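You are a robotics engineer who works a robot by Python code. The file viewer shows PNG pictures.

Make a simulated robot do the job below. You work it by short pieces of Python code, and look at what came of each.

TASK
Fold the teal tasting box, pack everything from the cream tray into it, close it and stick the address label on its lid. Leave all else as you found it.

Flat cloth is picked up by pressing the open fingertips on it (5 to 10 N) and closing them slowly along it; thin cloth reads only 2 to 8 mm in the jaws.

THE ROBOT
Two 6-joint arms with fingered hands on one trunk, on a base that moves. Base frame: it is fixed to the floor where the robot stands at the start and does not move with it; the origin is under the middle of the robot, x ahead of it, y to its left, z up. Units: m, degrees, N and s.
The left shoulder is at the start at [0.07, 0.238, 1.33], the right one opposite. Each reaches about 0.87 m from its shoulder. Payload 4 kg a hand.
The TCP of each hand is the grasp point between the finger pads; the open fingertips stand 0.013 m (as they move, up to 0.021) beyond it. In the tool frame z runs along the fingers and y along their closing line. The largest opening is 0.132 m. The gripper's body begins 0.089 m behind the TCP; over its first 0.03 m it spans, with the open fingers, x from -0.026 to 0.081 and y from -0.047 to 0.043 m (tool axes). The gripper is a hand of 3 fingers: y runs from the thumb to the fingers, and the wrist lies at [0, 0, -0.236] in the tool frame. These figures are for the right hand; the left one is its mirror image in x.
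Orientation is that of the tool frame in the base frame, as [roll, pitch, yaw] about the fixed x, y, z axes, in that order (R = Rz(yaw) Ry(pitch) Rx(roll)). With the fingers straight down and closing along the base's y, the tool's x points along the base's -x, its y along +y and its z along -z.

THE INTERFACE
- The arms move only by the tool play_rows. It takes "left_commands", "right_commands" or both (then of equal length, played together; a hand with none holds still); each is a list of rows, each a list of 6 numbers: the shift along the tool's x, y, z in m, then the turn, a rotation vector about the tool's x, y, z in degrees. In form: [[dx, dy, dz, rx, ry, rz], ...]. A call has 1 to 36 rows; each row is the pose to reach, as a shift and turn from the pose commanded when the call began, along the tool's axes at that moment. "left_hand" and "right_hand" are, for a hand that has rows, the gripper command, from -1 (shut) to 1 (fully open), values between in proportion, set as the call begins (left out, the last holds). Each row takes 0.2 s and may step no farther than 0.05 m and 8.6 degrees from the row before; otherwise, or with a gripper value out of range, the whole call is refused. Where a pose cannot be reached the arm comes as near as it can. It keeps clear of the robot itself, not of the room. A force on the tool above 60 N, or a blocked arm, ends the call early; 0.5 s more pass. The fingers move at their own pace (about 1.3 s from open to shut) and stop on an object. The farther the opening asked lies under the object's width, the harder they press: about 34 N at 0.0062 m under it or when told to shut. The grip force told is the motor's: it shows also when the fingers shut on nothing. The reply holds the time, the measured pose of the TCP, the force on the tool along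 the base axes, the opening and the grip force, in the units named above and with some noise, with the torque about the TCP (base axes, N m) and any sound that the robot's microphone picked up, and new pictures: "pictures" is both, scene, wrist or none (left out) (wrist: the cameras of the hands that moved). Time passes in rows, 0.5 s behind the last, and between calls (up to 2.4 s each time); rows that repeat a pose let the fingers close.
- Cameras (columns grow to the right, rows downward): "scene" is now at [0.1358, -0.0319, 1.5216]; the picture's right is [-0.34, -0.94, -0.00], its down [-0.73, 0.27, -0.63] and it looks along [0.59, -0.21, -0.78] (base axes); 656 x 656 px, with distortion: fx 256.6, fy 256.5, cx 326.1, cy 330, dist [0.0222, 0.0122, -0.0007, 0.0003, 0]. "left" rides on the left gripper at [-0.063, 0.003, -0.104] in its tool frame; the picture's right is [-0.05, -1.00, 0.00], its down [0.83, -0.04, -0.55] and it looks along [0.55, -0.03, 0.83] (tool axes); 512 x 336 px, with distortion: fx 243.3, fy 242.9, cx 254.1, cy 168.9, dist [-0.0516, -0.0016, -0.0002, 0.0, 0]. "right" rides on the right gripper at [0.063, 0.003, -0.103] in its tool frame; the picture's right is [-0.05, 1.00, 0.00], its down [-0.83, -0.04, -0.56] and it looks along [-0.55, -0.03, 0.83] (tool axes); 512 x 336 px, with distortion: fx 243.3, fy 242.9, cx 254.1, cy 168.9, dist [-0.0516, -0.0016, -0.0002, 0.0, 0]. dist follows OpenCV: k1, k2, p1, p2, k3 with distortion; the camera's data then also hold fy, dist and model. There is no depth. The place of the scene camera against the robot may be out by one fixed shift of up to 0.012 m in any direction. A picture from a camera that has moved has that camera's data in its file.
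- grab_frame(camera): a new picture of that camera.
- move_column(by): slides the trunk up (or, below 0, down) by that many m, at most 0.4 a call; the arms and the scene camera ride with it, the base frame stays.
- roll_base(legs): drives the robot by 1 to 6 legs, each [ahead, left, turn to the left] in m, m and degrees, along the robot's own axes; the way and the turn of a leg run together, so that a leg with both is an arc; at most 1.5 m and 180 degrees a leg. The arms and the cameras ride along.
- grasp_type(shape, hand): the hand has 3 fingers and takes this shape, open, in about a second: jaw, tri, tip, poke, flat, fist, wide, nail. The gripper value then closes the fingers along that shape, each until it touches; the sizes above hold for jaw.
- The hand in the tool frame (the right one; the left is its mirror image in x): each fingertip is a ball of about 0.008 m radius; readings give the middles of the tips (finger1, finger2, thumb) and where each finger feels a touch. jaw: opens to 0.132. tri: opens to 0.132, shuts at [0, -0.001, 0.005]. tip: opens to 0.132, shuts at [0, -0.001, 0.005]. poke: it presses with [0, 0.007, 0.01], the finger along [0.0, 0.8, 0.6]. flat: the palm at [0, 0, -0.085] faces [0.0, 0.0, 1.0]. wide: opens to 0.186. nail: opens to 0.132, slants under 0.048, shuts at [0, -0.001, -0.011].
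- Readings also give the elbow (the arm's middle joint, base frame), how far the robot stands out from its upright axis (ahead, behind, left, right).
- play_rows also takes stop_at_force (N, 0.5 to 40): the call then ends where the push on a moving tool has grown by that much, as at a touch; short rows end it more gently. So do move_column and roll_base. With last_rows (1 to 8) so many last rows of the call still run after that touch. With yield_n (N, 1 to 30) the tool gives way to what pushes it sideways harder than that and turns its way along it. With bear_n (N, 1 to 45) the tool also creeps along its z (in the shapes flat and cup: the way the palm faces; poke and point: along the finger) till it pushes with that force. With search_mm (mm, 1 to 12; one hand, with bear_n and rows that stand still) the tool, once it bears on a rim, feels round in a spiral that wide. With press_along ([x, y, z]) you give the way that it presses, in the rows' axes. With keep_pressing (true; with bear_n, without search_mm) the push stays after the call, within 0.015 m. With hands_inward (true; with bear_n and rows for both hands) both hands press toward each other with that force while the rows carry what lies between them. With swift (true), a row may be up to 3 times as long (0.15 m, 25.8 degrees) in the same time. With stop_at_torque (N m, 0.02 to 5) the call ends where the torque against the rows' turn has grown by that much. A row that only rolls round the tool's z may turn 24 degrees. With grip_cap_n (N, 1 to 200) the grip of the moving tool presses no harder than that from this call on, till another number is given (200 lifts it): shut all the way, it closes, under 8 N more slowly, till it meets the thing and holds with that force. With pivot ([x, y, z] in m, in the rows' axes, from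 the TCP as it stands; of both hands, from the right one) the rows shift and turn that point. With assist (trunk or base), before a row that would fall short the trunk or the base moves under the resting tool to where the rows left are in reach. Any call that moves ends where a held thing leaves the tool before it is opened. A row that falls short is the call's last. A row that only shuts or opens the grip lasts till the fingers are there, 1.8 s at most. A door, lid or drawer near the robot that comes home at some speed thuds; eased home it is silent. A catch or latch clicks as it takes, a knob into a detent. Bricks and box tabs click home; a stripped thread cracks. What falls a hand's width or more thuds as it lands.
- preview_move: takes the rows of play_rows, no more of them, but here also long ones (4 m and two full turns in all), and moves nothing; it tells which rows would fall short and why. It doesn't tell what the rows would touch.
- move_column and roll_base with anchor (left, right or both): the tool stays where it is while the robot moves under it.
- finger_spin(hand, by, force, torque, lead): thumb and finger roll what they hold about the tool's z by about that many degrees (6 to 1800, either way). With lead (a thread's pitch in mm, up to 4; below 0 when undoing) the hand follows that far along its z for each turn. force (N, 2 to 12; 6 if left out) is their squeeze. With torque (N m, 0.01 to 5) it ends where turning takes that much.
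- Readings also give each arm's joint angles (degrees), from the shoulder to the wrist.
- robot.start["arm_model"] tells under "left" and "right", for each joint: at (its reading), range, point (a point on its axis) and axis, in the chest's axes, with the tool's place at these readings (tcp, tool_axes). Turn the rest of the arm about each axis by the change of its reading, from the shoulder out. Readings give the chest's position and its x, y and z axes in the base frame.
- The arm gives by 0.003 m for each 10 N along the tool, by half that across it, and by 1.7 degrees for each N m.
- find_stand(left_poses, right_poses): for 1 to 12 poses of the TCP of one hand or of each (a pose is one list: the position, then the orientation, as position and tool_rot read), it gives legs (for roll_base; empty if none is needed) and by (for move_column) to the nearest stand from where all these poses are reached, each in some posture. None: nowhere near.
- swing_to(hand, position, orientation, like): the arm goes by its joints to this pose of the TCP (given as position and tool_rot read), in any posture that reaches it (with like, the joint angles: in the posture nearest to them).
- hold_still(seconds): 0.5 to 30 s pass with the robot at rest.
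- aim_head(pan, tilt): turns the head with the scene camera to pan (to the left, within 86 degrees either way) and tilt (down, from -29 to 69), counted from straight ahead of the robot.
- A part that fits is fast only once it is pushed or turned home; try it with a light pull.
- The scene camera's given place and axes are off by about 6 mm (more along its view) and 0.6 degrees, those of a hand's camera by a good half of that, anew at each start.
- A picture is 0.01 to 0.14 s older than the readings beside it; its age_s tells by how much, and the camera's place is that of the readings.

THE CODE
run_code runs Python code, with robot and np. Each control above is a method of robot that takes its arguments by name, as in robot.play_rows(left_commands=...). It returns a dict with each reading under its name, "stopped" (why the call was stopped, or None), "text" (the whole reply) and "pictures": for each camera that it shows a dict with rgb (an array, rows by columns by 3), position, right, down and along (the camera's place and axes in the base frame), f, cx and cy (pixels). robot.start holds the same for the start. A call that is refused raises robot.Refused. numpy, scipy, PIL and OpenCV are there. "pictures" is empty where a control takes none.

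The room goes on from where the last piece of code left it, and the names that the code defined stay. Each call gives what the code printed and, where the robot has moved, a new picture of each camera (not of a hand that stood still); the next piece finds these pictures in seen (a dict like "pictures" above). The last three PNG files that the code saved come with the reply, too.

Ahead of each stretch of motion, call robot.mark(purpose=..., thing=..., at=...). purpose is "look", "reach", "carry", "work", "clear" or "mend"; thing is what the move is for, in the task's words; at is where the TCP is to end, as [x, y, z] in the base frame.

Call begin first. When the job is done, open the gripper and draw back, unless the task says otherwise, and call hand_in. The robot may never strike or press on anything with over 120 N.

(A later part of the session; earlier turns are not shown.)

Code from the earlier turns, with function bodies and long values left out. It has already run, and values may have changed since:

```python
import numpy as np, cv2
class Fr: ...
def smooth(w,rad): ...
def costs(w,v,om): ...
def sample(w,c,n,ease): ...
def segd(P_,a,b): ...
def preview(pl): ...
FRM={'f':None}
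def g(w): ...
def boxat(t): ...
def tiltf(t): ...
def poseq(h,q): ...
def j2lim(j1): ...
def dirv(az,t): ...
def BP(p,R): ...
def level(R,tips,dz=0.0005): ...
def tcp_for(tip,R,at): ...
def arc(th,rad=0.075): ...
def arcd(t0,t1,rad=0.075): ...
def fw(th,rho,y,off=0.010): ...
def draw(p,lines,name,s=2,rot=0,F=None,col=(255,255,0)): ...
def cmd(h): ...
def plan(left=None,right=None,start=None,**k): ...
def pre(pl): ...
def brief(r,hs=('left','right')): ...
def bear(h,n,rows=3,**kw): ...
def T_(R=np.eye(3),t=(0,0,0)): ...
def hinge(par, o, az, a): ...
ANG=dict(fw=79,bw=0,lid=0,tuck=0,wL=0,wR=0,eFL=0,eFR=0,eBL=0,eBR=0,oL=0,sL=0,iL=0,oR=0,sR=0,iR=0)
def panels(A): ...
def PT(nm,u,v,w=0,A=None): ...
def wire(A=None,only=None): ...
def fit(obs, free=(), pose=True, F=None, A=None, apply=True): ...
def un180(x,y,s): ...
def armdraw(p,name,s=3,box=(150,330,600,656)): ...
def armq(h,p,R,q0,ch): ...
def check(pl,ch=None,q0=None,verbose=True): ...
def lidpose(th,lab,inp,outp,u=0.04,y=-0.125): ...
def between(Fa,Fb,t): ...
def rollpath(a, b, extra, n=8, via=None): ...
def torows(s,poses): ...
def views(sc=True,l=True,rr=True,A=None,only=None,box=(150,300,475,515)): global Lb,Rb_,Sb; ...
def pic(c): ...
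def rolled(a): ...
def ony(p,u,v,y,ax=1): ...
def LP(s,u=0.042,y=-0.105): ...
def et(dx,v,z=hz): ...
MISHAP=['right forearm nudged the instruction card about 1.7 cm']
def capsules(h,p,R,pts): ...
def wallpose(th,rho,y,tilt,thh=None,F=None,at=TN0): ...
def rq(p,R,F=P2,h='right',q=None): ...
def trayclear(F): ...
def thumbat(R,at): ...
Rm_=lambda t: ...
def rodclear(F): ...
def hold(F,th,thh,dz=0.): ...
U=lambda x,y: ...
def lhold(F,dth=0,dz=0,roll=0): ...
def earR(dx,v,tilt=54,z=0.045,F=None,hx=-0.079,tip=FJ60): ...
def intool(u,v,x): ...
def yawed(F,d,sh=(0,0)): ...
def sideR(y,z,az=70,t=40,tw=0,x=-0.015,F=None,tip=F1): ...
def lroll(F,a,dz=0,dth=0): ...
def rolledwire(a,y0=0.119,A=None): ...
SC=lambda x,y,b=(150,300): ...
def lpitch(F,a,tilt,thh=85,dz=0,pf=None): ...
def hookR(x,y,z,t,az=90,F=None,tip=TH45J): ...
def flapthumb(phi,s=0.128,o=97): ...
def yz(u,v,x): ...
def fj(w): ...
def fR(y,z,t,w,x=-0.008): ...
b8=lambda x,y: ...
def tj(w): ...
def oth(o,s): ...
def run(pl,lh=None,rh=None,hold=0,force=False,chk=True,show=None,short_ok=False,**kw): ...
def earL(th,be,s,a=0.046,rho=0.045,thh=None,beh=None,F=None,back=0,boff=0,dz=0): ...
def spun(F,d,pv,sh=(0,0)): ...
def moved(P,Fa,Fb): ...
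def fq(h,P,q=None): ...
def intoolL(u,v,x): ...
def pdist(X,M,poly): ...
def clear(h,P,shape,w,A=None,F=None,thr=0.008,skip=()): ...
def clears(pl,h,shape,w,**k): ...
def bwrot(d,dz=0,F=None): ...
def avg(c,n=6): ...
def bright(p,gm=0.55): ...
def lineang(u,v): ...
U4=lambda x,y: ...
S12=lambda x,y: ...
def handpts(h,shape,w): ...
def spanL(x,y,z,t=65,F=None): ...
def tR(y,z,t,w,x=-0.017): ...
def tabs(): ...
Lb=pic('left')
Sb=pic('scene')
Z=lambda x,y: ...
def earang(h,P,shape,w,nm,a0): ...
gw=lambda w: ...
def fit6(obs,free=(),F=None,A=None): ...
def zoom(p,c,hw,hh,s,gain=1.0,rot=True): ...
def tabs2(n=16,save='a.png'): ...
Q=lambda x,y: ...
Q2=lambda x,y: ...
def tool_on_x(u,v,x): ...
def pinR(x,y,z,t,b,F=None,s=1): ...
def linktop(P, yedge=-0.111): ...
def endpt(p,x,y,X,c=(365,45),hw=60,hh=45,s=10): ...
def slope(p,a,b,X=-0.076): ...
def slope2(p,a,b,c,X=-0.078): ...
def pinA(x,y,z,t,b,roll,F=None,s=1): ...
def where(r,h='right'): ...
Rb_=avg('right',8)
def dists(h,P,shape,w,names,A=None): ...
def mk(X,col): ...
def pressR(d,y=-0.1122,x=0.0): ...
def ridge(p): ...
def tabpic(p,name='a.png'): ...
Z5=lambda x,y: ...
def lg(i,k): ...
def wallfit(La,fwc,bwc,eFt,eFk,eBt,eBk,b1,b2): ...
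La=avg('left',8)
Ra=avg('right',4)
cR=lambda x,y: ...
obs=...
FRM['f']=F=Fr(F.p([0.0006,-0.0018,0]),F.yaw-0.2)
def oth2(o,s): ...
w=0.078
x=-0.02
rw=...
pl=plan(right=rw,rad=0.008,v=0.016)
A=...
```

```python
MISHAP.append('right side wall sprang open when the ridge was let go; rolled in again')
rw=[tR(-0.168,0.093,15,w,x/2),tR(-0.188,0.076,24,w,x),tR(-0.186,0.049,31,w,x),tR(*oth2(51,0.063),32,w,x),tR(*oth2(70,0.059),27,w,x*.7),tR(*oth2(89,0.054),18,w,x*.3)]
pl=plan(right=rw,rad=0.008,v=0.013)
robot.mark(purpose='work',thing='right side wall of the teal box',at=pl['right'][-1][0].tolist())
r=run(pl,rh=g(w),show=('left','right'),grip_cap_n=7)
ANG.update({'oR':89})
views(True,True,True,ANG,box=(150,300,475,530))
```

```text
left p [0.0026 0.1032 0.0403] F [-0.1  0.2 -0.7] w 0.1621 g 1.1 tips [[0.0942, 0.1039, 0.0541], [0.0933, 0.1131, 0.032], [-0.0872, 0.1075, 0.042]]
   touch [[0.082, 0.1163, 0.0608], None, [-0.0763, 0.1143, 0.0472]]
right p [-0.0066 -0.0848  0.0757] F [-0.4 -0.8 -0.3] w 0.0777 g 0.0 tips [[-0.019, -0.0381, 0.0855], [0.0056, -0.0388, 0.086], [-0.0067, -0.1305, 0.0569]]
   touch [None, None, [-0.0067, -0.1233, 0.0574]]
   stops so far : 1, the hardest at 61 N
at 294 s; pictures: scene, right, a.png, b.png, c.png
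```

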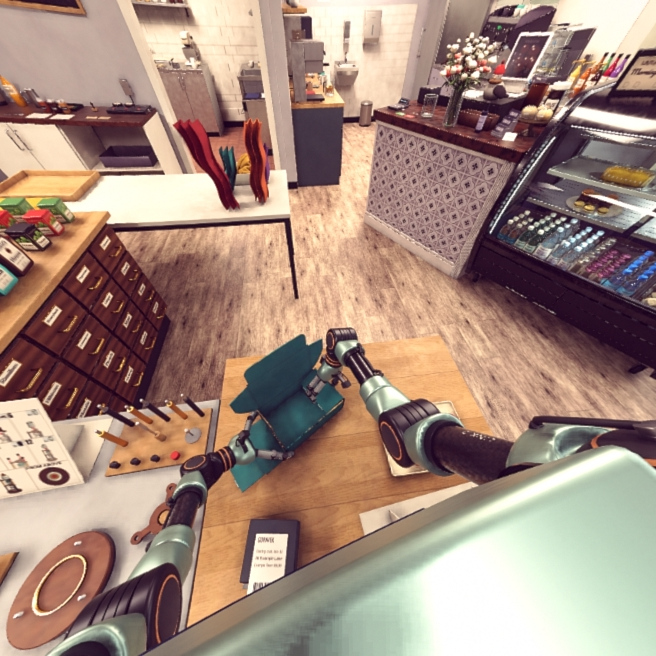

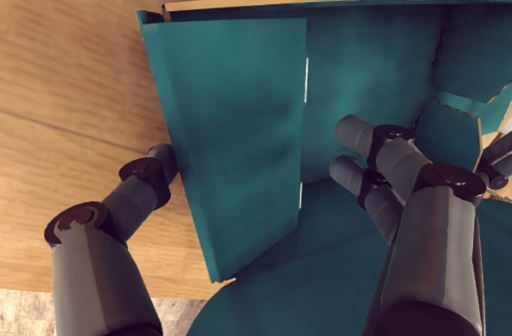

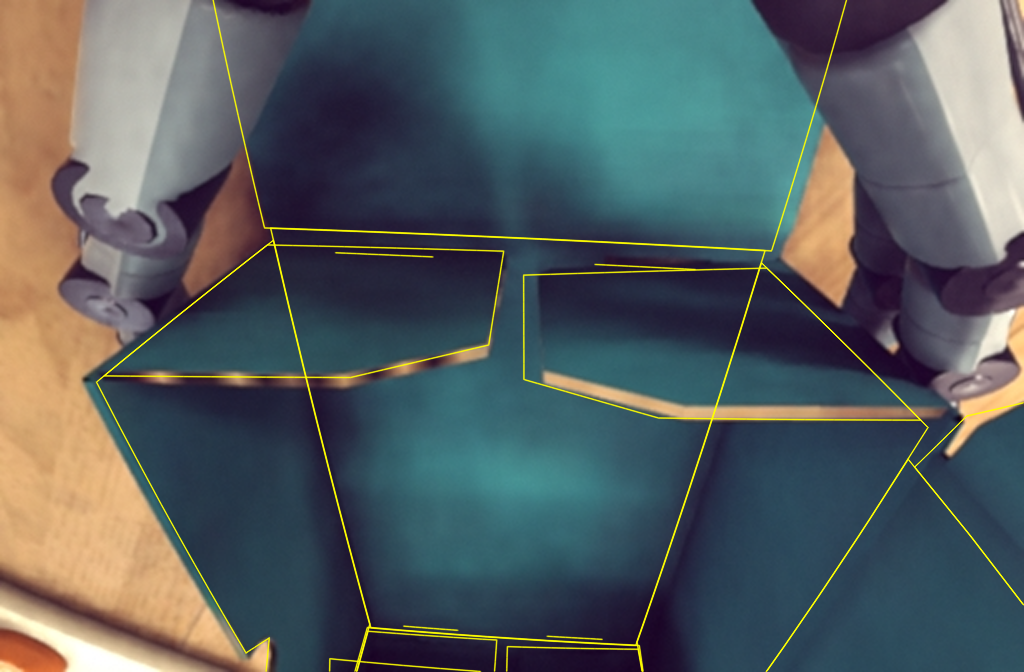

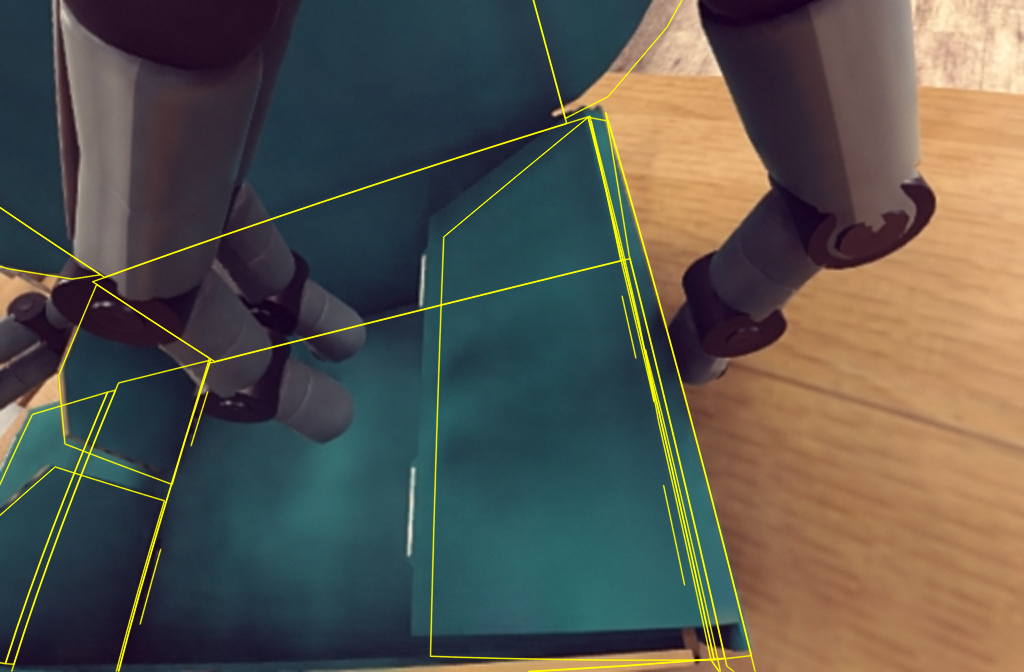

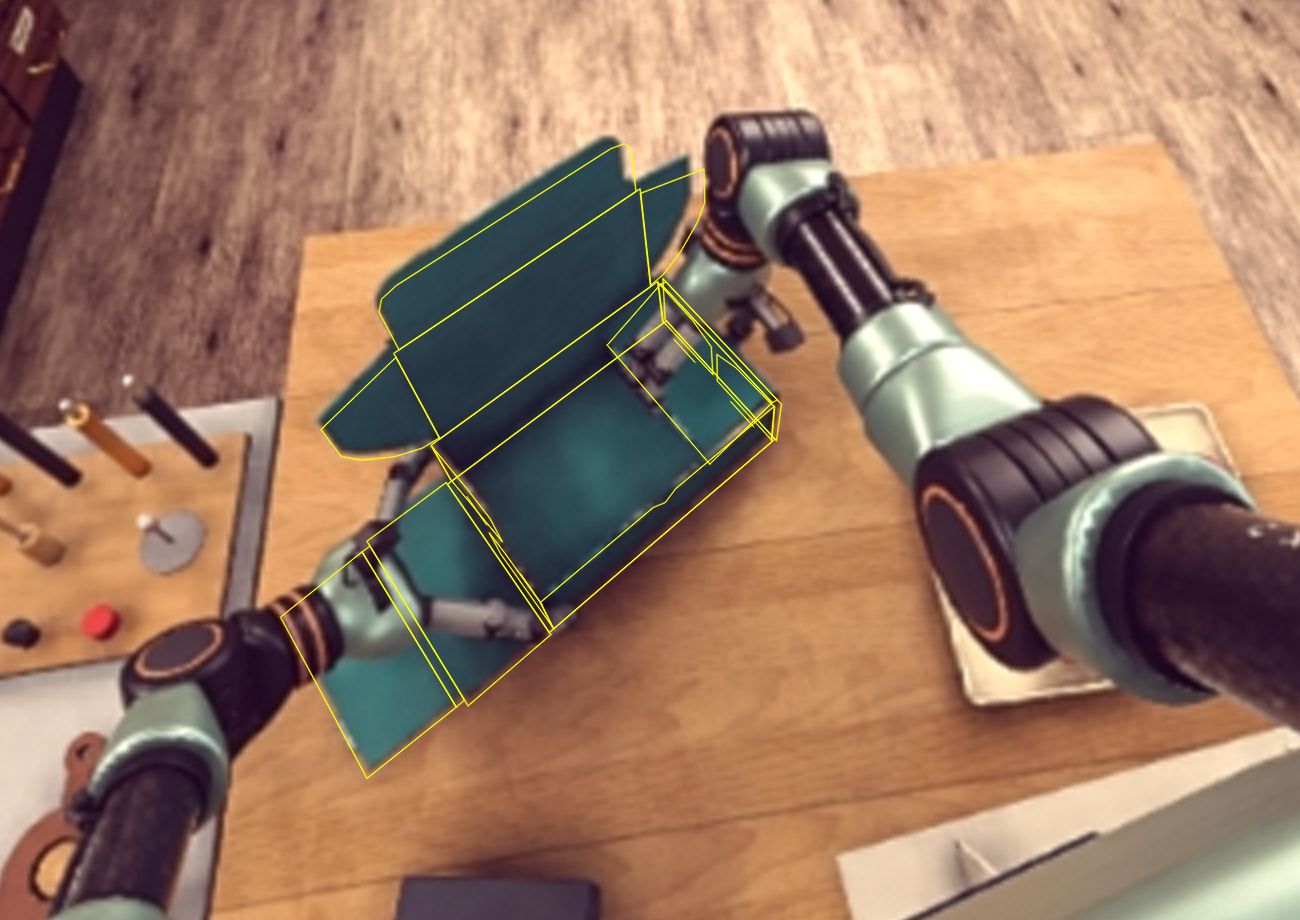

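```python
x=-0.003
rw=[tR(-0.130,0.057,14,0.060,x),tR(-0.130,0.055,10,0.042,x),tR(-0.129,0.050,7,0.035,x),tR(-0.128,0.042,7,0.035,x),tR(-0.1275,0.033,7,0.035,x)]
r=run({'right':rw},rh=g(0.035),grip_cap_n=12,show=('left','right'))
rw=[tR(-0.1275,0.030,7,0.022,x),tR(-0.1275,0.027,7,0.012,x),tR(-0.1275,0.026,7,0.0075,x)]
r=run({'right':rw},rh=g(0.0),hold=4,show=('left','right'),force=True)
ANG.update({'oR':90,'sR':70,'iR':110})
views(False,True,True,ANG)
La=avg('left',8);zoom(La,(256,20),90,20,7,2.4,rot=False).save('c.png')
```

```text
STOPPED: stopped in row 5 (left hand): the held thing left the tool; the commanded pose is now the measured one
left p [0.0023 0.1031 0.0403] F [-0.2  1.9 -0.2] w 0.1657 g 0.0 tips [[0.0943, 0.1055, 0.0534], [0.0935, 0.1143, 0.0319], [-0.0903, 0.1087, 0.0434]]
   touch [[0.0843, 0.1125, 0.0587], None, [-0.0826, 0.107, 0.0451]]
right p [-0.0009 -0.103   0.0596] F [-1.2 -1.7  0.1] w 0.053 g 9.9 tips [[-0.0132, -0.0747, 0.0599], [0.0107, -0.0731, 0.0603], [-0.001, -0.1425, 0.0495]]
   touch [[-0.0118, -0.0688, 0.0803], [0.0101, -0.0676, 0.0804], [-0.0007, -0.1356, 0.0516]]
   stops so far : 1, the hardest at 61 N
Traceback (most recent call last):
  File "code233", line 3, in <module>
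    r=run({'right':rw},rh=g(0.035),grip_cap_n=12,show=('left','right'))
  File "code110", line 16, in run
    if odd and 'stop_at_force' not in kw and not force: raise RuntimeError('unexpected stop / short')
                                                        ^^^^^^^^^^^^^^^^^^^^^^^^^^^^^^^^^^^^^^^^^^^^^
RuntimeError: unexpected stop / short
at 295 s; pictures: scene, right, left
```

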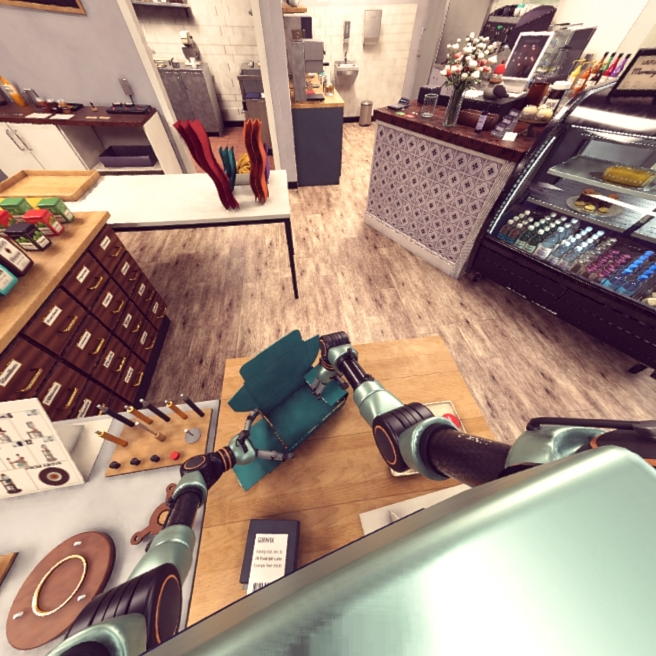

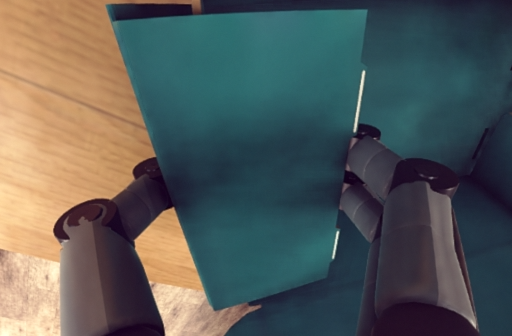

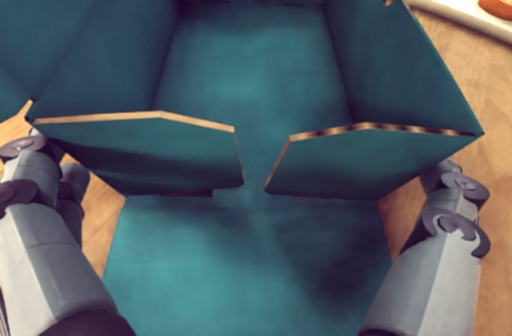

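```python
MISHAP.append('right fingertips once closed under the inner wall instead of over it')
ANG.update({'oR':75,'sR':55,'iR':48,'fw':82,'bw':82})
views(True,True,True,ANG,box=(150,300,475,530))
```

```text
at 295 s; pictures: a.png, b.png, c.png
```

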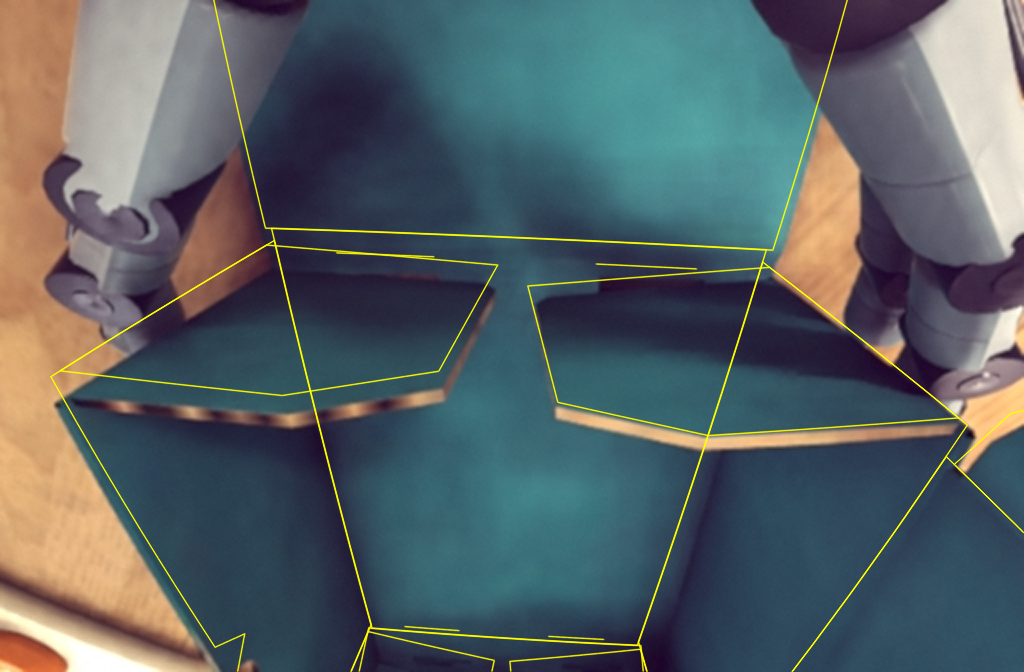

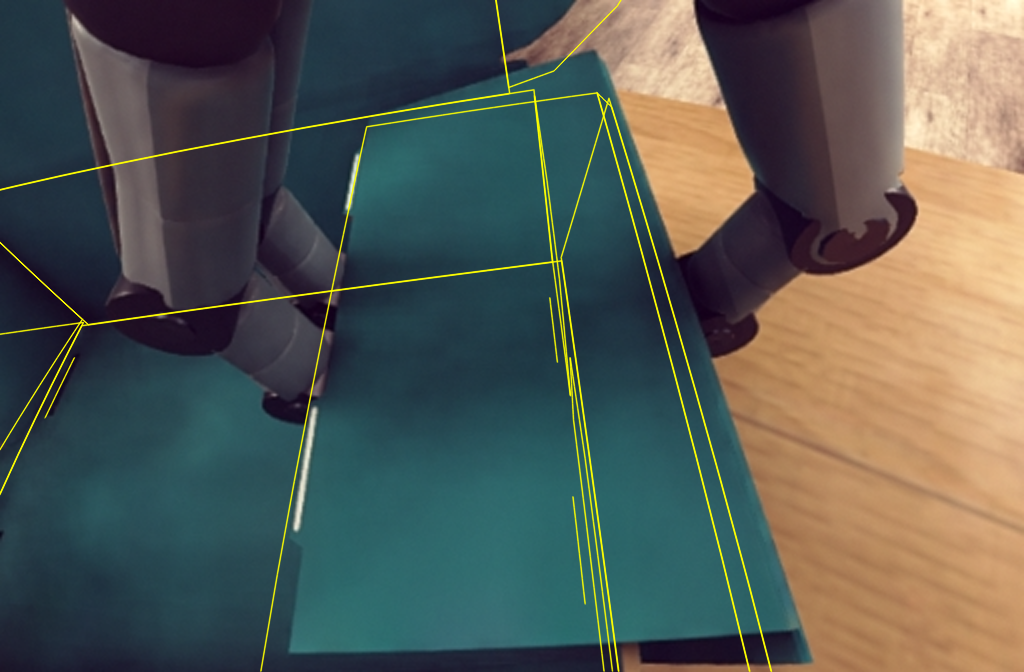

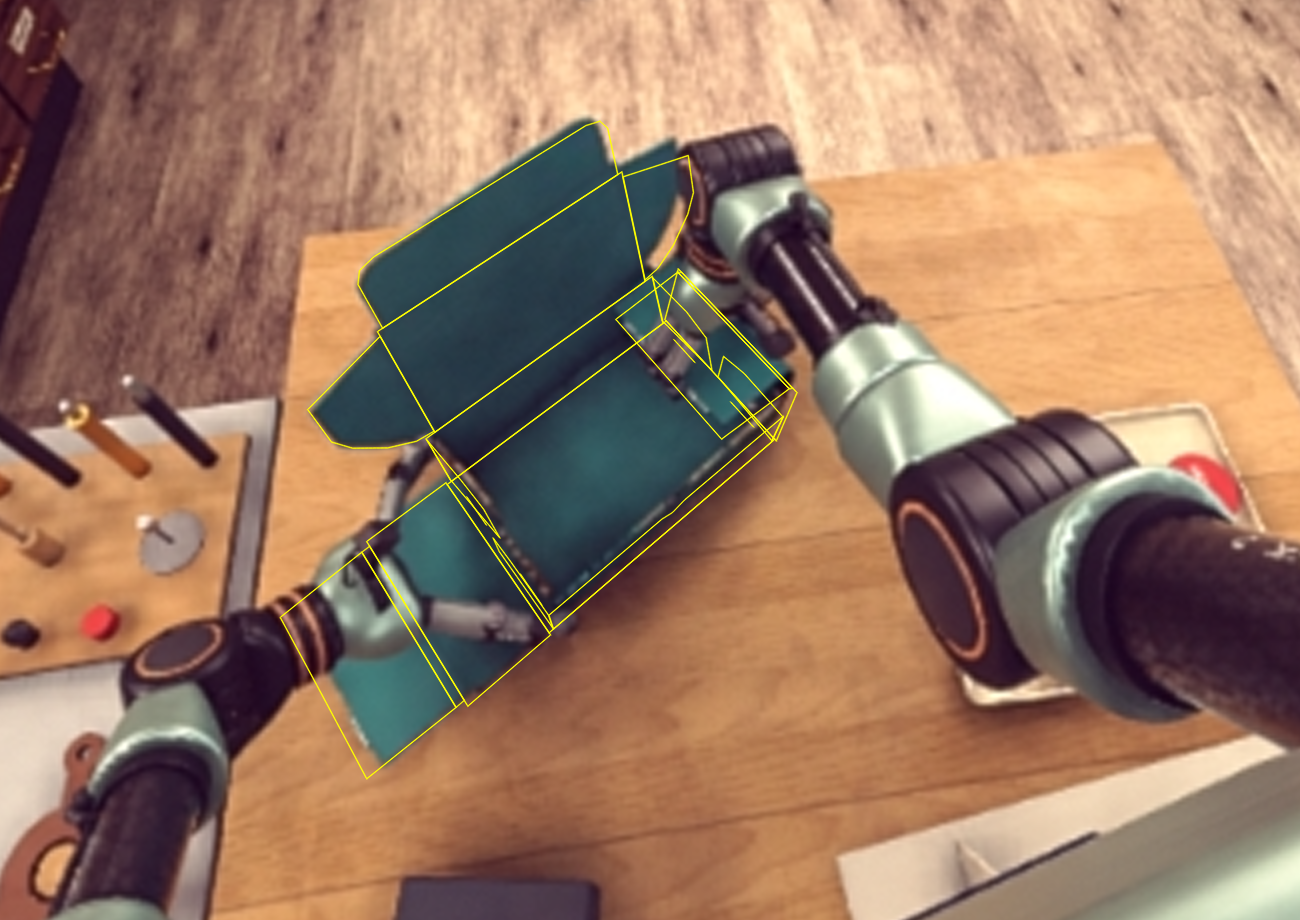

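```python
cR=lambda x,y:(U(x,y)[0]-6.5,U(x,y)[1])
obs=[(Lb,U(60,405),'fw',(.074,-.115)),(Lb,U(968,435),'bw',(.074,.115)),(Lb,U(268,262),'oL',(0,.078)),(Lb,U(772,272),'oL',(0,-.078)),(Lb,U(443,395),'eFL',(.073,.056)),(Lb,U(557,412),'eBL',(.073,-.056)),(Lb,U(292,420),'eFL',(.048,.069)),(Lb,U(703,443),'eBL',(.048,-.069)),
(Rb_,cR(596,53),'iR',(0,.073)),(Rb_,cR(290,652),'iR',(.071,-.07)),(Rb_,cR(314,408),'iR',(.073,-.028)),(Rb_,cR(296,530),'iR',(.073,-.053)),(Rb_,cR(357,153),'iR',(.073,.053)),(Rb_,cR(347,212),'iR',(.073,.028)),(Rb_,cR(808,662),'oR',(.074,-.078)),
(Sb,SC(380,762),'iL',(.071,.07)),(Sb,SC(791,372),'oR',(.074,-.078)),(Sb,SC(675,140),'wR',(.064,.118)),(Sb,SC(312,410),'wL',(.064,-.118))]
T,A2=fit6(obs,free=('fw','bw','eFL','eBL','oR','iR','oL'))
for nm,ab in(('oR',(0,0)),('oR',(.074,0)),('iR',(0,0)),('iR',(.071,0))): print(nm,ab,F.inv(T(PT(nm,*ab,A=A2))))
print(F.inv(cmd('right')[0]),F.inv(cmd('left')[0]))
```

```text
shift [ 0.0036 -0.0062  0.0043] rot [-1.5  0.2  1.2] {'fw': np.float64(81.7), 'bw': np.float64(83.0), 'eFL': np.float64(89.1), 'eBL': np.float64(92.4), 'oR': np.float64(75.3), 'iR': np.float64(54.1), 'oL': np.float64(10.1)} res [1.8 2.  4.2 3.4 0.3 0.6 1.2 1.5 4.2 2.8 1.6 2.4 1.8 1.3 4.5 2.1 1.5 2.  1. ]
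corner z [np.float64(0.0077), np.float64(0.0072), np.float64(0.0013), np.float64(0.0009)]
oR (0, 0) [ 0.0062 -0.1251  0.0105]
oR (0.074, 0) [ 0.0067 -0.1419  0.0825]
iR (0, 0) [ 0.0067 -0.1373  0.0877]
iR (0.071, 0) [ 0.0051 -0.0667  0.0804]
[-0.0009 -0.1027  0.06  ] [0.0002 0.1039 0.0417]
at 295 s; pictures: scene
```

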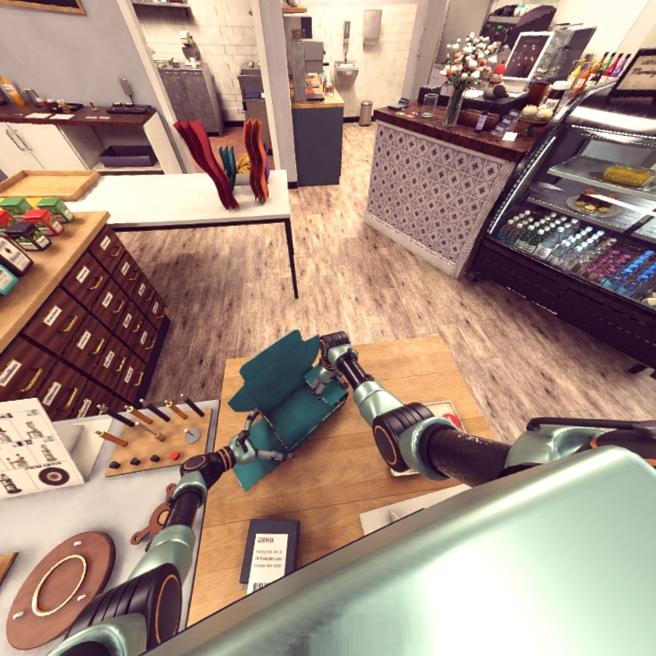

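```python
FRM['f']=F=Fr(F.p([0.0036,-0.0062,0]),F.yaw+1.2)
ANG.update({'oR':88,'sR':60,'iR':56,'fw':87,'bw':87,'oL':2})
print(F.inv(cmd('right')[0]),F.inv(cmd('left')[0]))
x=-0.006
rw=[tR(-0.135,0.049,8,0.064,x),tR(-0.133,0.048,8,0.079,x),tR(-0.131,0.049,9,0.079,x),tR(-0.130,0.052,15,0.079,x),tR(-0.129,0.055,22,0.079,x),tR(-0.129,0.056,28,0.079,x)]
lw=[spanL(0.001,0.108,0.041,65)]*6
pl={'right':rw,'left':lw};check(pl)
robot.mark(purpose='mend',thing='right side wall of the teal box',at=rw[-1][0].tolist())
r=run(pl,rh=g(0.079),lh=gw(0.159),force=True)
views(True,True,True,ANG,box=(150,300,475,530))
```

```text
[-0.0065 -0.0964  0.06  ] [-0.0011  0.1101  0.0417]
right 6 rows ikerr 0.000 card 0.114 rods 0.374 q [  33.    1.    0.   36.   27.  -82. -119.] j2margin 4 j4min 36 |j5|max 27 |j6| 77-82 |j7|max 119
left 6 rows ikerr 0.000 card 0.330 rods 0.175 q [  9.  -0.   0.  40.  83. -58. -34.] j2margin 9 j4min 40 |j5|max 83 |j6| 58-58 |j7|max 34
right p [-0.0048 -0.088   0.0824] F [-0.5 -2.4 -0.2] w 0.0813 g 0.1 tips [[-0.0169, -0.0441, 0.1005], [0.0068, -0.0438, 0.1001], [-0.005, -0.1348, 0.0533]]
   touch [None, None, [-0.0049, -0.1273, 0.0537]]
left p [0.0036 0.1077 0.0394] F [0.4 0.8 1. ] w 0.1561 g 2.5 tips [[0.0905, 0.1049, 0.052], [0.087, 0.1132, 0.0291], [-0.0826, 0.1107, 0.0405]]
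   touch [None, [0.0805, 0.1142, 0.0304], [-0.0731, 0.1126, 0.0431]]
   stops so far : 1, the hardest at 61 N
at 297 s; pictures: scene, right, left, a.png, b.png, c.png
```

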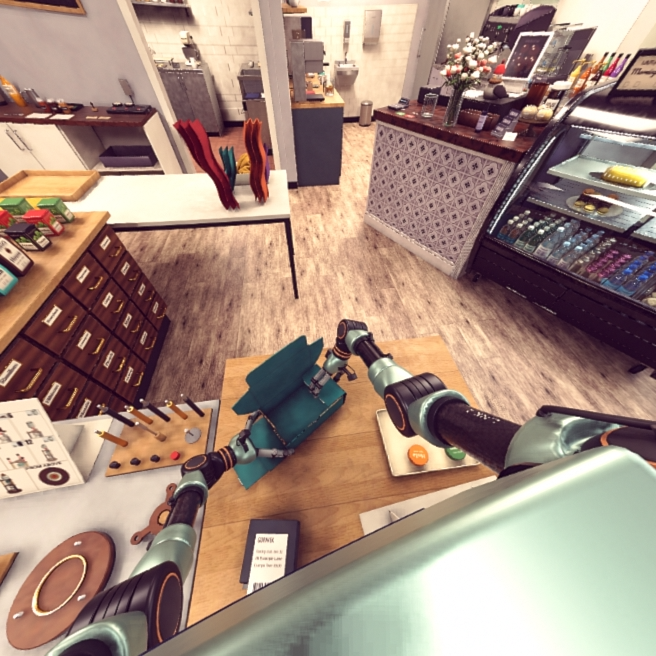

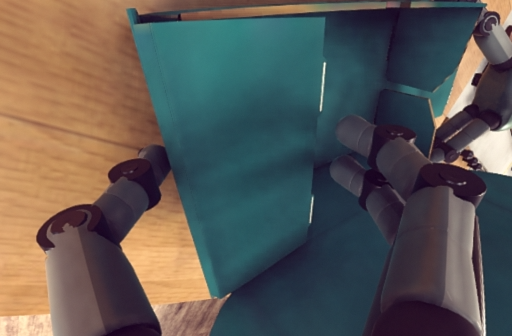

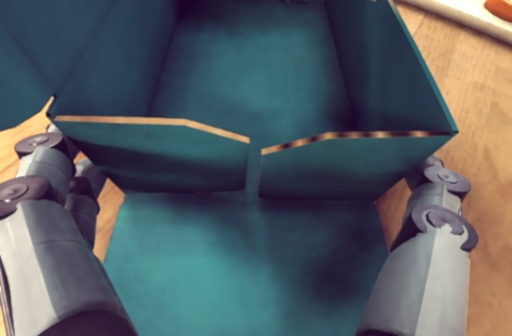

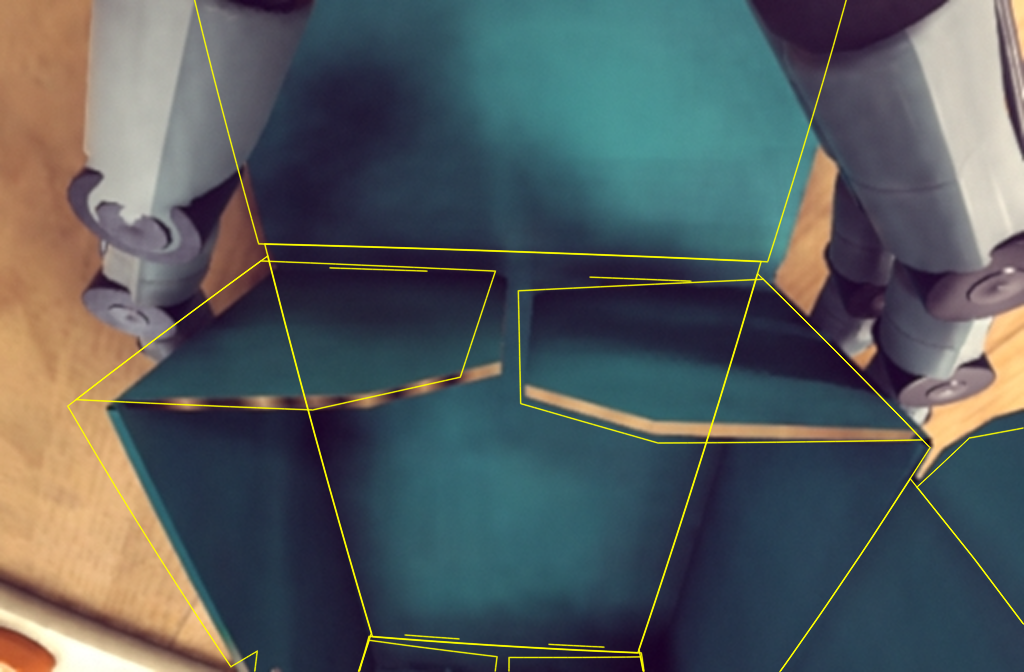

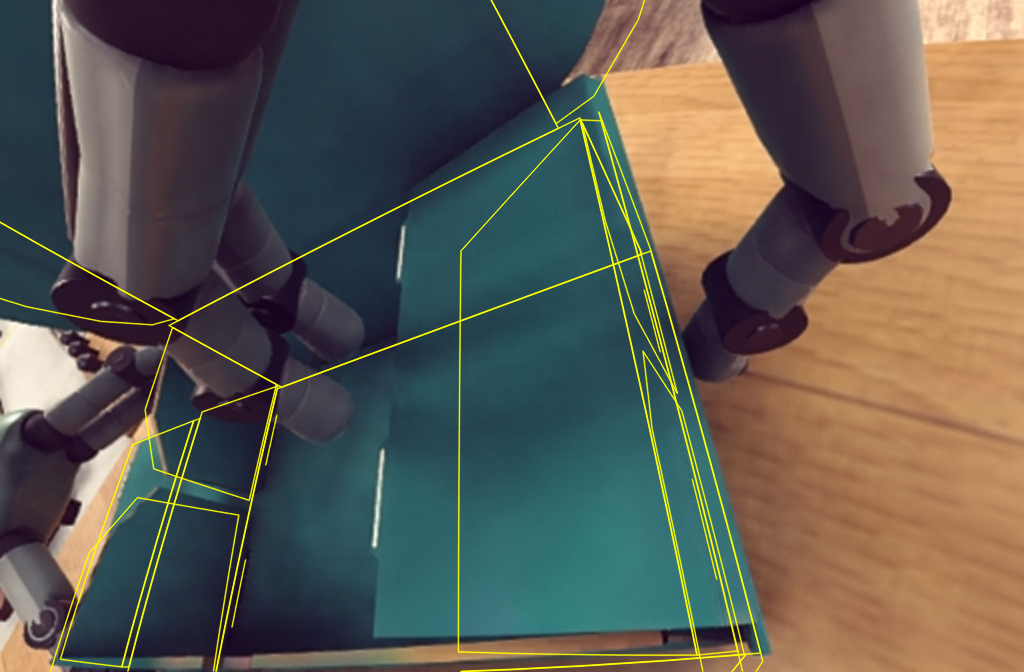

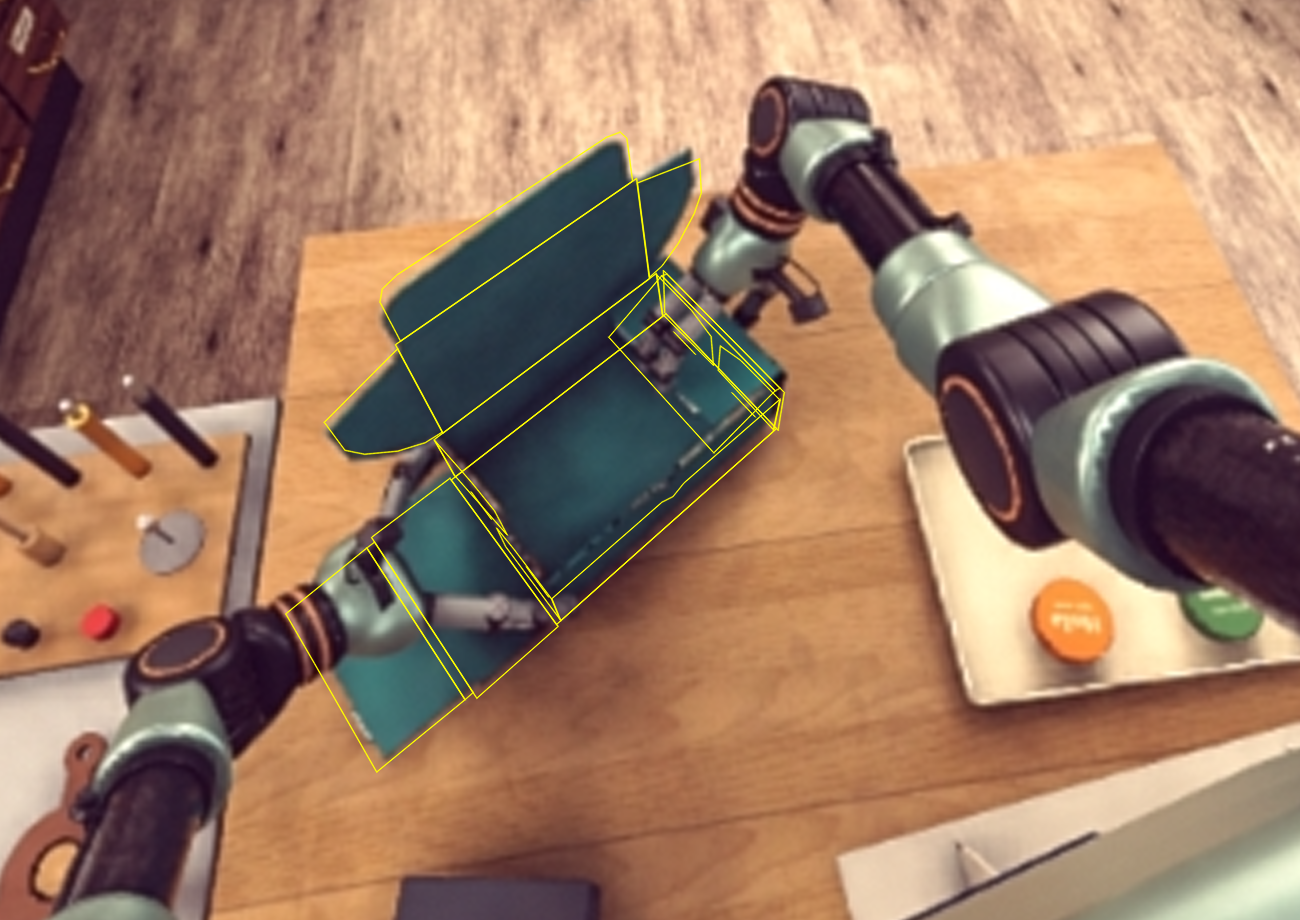

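```python
obs=[(Lb,U(110,408),'fw',(.074,-.115)),(Lb,U(930,443),'bw',(.074,.115)),(Lb,U(268,257),'oL',(0,.078)),(Lb,U(775,274),'oL',(0,-.078)),(Lb,U(501,368),'eFL',(.073,.056)),(Lb,U(526,391),'eBL',(.073,-.056)),(Lb,U(368,403),'eFL',(.048,.069)),(Lb,U(652,428),'eBL',(.048,-.069)),
(Rb_,cR(585,76),'iR',(0,.073)),(Rb_,cR(374,637),'iR',(.071,-.07)),(Rb_,cR(382,449),'iR',(.073,-.028)),(Rb_,cR(375,547),'iR',(.073,-.053)),(Rb_,cR(403,225),'iR',(.073,.053)),(Rb_,cR(399,280),'iR',(.073,.028)),(Rb_,cR(765,654),'oR',(.074,-.078)),
(Sb,SC(384,757),'iL',(.071,.07)),(Sb,SC(783,378),'oR',(.074,-.078)),(Sb,SC(692,151),'wR',(.064,.118)),(Sb,SC(326,427),'wL',(.064,-.118))]
T,A2=fit6(obs,free=('fw','bw','eFL','eBL','oR','iR','oL'))
for nm,ab in(('oR',(0,0)),('oR',(.074,0)),('iR',(0,0)),('iR',(.071,0))): print(nm,ab,F.inv(T(PT(nm,*ab,A=A2))))
```

```text
shift [ 0.0035 -0.0034  0.005 ] rot [-2.7  0.8 -0.2] {'fw': np.float64(90.7), 'bw': np.float64(90.5), 'eFL': np.float64(89.4), 'eBL': np.float64(93.5), 'oR': np.float64(82.0), 'iR': np.float64(43.1), 'oL': np.float64(1.3)} res [1.3 1.8 1.9 1.4 1.1 0.3 0.3 2.3 3.9 2.7 0.8 1.1 1.8 1.2 2.7 1.9 1.  1.6 1.9]
corner z [np.float64(0.0116), np.float64(0.0095), np.float64(0.0005), np.float64(-0.0015)]
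oR (0, 0) [ 0.0033 -0.1221  0.0135]
oR (0.074, 0) [ 0.0042 -0.129   0.0872]
iR (0, 0) [ 0.0043 -0.1233  0.0913]
iR (0.071, 0) [ 0.0044 -0.0529  0.0816]
at 297 s; pictures: none, as the robot has not moved
```

```python
FRM['f']=F=Fr(F.p([0.0025,-0.001,0]),F.yaw-0.2)
x=-0.006
rw=[tR(-0.130,z,t,w,x) for z,t,w in((0.056,30,0.072),(0.054,32,0.063),(0.052,33,0.055),(0.050,33,0.048),(0.049,33,0.043),(0.048,33,0.04))]
pl={'right':rw,'left':[spanL(-0.0015,0.109,0.041,65)]*6};check(pl)
robot.mark(purpose='work',thing='right inner side wall of the teal box',at=rw[-1][0].tolist())
r=run(pl,rh=g(0.04),lh=gw(0.162),force=True,hold=1)
ANG.update({'oR':86,'sR':60,'iR':65,'fw':89,'bw':89})
views(False,True,True,ANG)
```

```text
right 6 rows ikerr 0.010 card 0.186 rods 0.382 q [  45.    4.    0.   11.   34.  -72. -130.] j2margin 16 j4min 11 |j5|max 34 |j6| 72-80 |j7|max 130
left 6 rows ikerr 0.000 card 0.331 rods 0.174 q [  9.  -0.   0.  40.  83. -58. -34.] j2margin 9 j4min 40 |j5|max 83 |j6| 58-58 |j7|max 34
Traceback (most recent call last):
  File "code238", line 6, in <module>
    r=run(pl,rh=g(0.04),lh=gw(0.162),force=True,hold=1)
  File "code110", line 7, in run
    if bad and not short_ok: raise RuntimeError(str(bad))
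                             ^^^^^^^^^^^^^^^^^^^^^^^^^^^^
RuntimeError: ['right hand would fall short: row 3, 4, 5, 6 (row 3: the arm is stretched; short by 0.004 m and 1.0 degrees; the last pose is in reach with the trunk moved by -0.1 m; with assist the robot looks for a place from which the rows are in reach)']
at 297 s; pictures: scene
```

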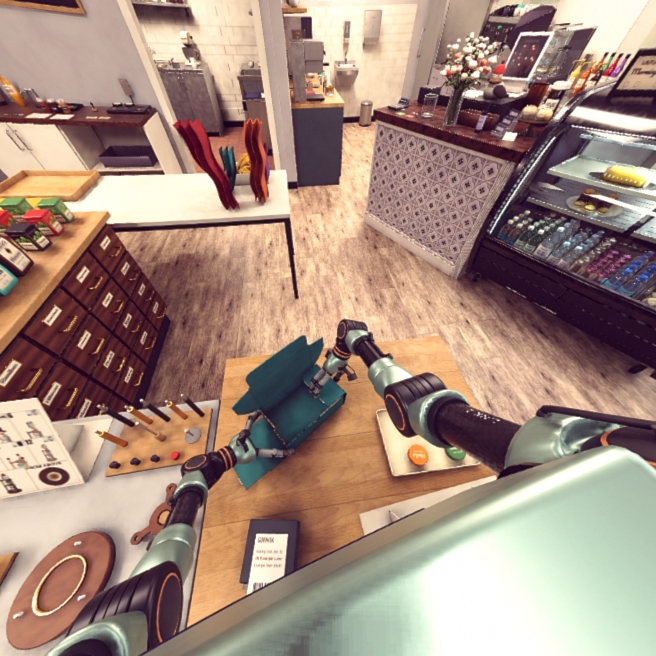

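```python
def tRb(y,z,t,w,x=-0.006,b=0,s=1):
    R=pinR(0,0,0,t,b,s=s)[1];return FRM['f'].p([x,y,z])-R@tj(w),R
rw=[tRb(-0.130,z,t,w,x,b) for z,t,w,b in((0.056,29,0.072,2),(0.054,30,0.063,4),(0.052,31,0.055,6),(0.050,31,0.048,7),(0.049,31,0.043,8),(0.048,31,0.04,8))]
pl={'right':rw,'left':[spanL(-0.0015,0.109,0.041,65)]*6};check(pl)
r=run(pl,rh=g(0.04),lh=gw(0.162),force=True,hold=1)
ANG.update({'oR':86,'sR':60,'iR':65,'fw':89,'bw':89})
views(False,True,True,ANG)
```

```text
right 6 rows ikerr 0.000 card 0.155 rods 0.382 q [  32.    5.    0.   33.   37.  -75. -125.] j2margin 15 j4min 33 |j5|max 37 |j6| 75-81 |j7|max 125
left 6 rows ikerr 0.000 card 0.331 rods 0.174 q [  9.  -0.   0.  40.  83. -58. -34.] j2margin 9 j4min 40 |j5|max 83 |j6| 58-58 |j7|max 34
right p [-0.0064 -0.108   0.0671] F [ 0.5 -0.2  2.9] w 0.0436 g 4.8 tips [[-0.0181, -0.0823, 0.0751], [0.0047, -0.086, 0.0761], [-0.0053, -0.1345, 0.0471]]
   touch [[-0.0196, -0.0803, 0.068], [0.0035, -0.0835, 0.068], [-0.0063, -0.1284, 0.048]]
left p [0.0024 0.1086 0.0399] F [-0.6  0.9 -1.1] w 0.1604 g 0.0 tips [[0.0922, 0.1086, 0.0532], [0.0902, 0.1159, 0.0303], [-0.0876, 0.1138, 0.0424]]
   touch [[0.0831, 0.1183, 0.0586], [0.0814, 0.1189, 0.0335], [-0.0784, 0.1157, 0.0448]]
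   stops so far : 1, the hardest at 61 N
at 299 s; pictures: scene, right, left, a.png, b.png
```

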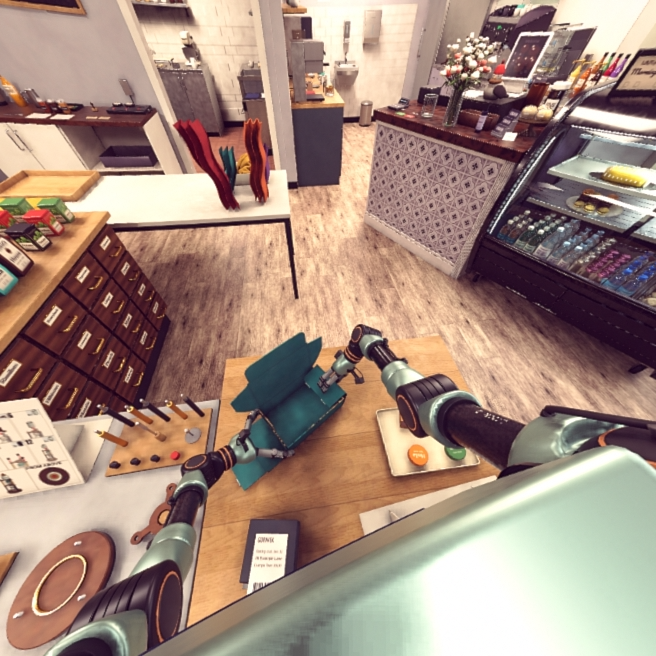

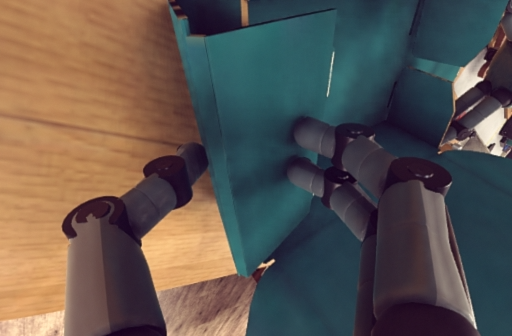

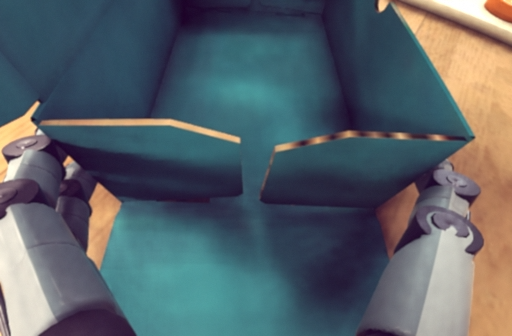

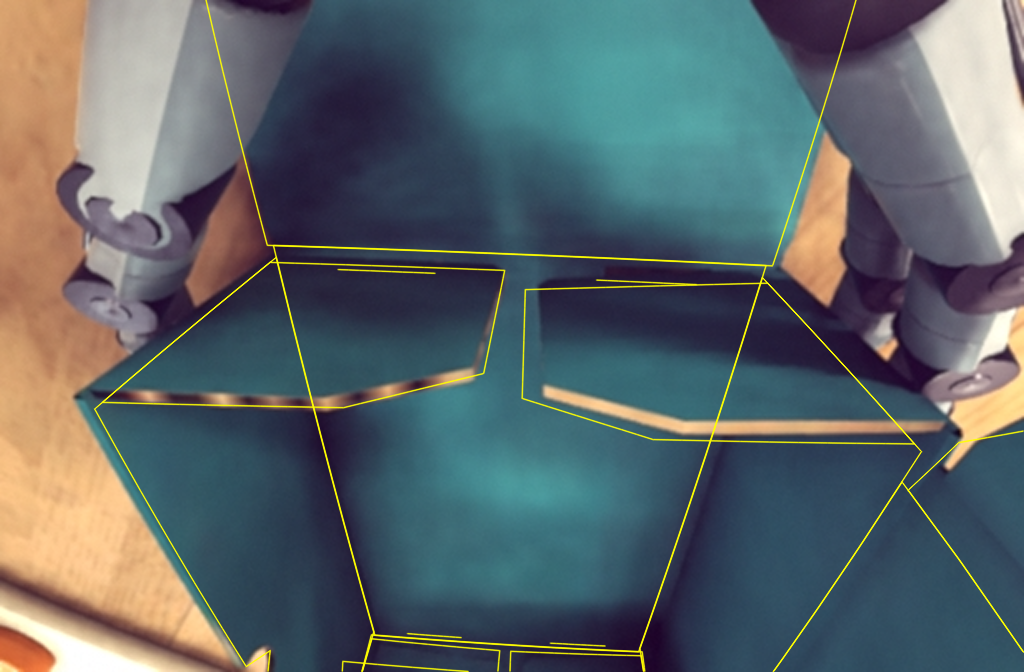

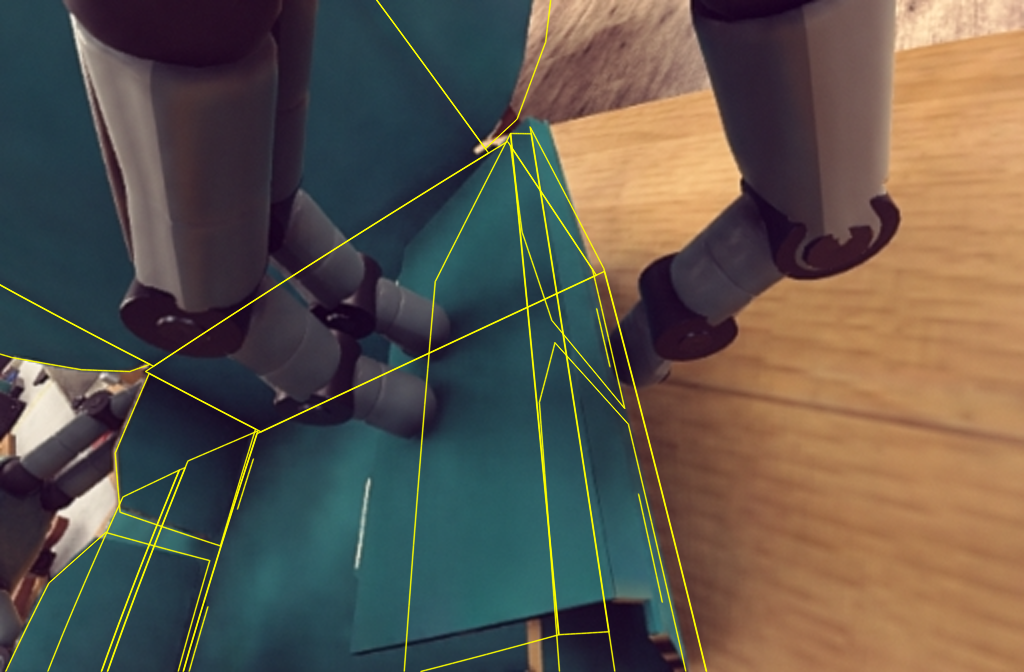

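```python
rw=[tRb(y,z,t,w,x,b) for y,z,t,w,b in((-0.127,0.048,29,0.039,7),(-0.125,0.047,25,0.036,6),(-0.124,0.046,20,0.033,4),(-0.124,0.045,15,0.030,3),(-0.124,0.042,11,0.027,1),(-0.125,0.038,8,0.025,0),(-0.125,0.033,7,0.024,0))]
pl={'right':rw};check(pl)
r=run(pl,rh=g(0.022),force=True,show=('left','right'))
ANG.update({'oR':89,'sR':70,'iR':92})
views(False,True,True,ANG)
```

```text
right 7 rows ikerr 0.000 card 0.129 rods 0.389 q [  29.   -5.    0.   39.    3.  -71. -110.] j2margin 7 j4min 36 |j5|max 34 |j6| 71-75 |j7|max 123
STOPPED: stopped in row 6 (right hand): the held thing left the tool; the commanded pose is now the measured one
left p [0.0002 0.1064 0.0392] F [ 0.4  0.7 -0.2] w 0.1608 g 0.1 tips [[0.0904, 0.1059, 0.052], [0.0861, 0.1135, 0.0289], [-0.0875, 0.1095, 0.0402]]
   touch [None, [0.0795, 0.113, 0.0295], [-0.0786, 0.1114, 0.0427]]
right p [-0.0075 -0.1036  0.0527] F [-0.1  0.3  1.2] w 0.0331 g 6.0 tips [[-0.0197, -0.0846, 0.053], [0.0051, -0.0852, 0.0519], [-0.0073, -0.1317, 0.0434]]
   touch [[-0.0199, -0.0894, 0.0485], [0.0034, -0.09, 0.0485], [-0.0075, -0.1233, 0.0429]]
   stops so far : 1, the hardest at 61 N
at 301 s; pictures: scene, right, left, a.png, b.png
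```

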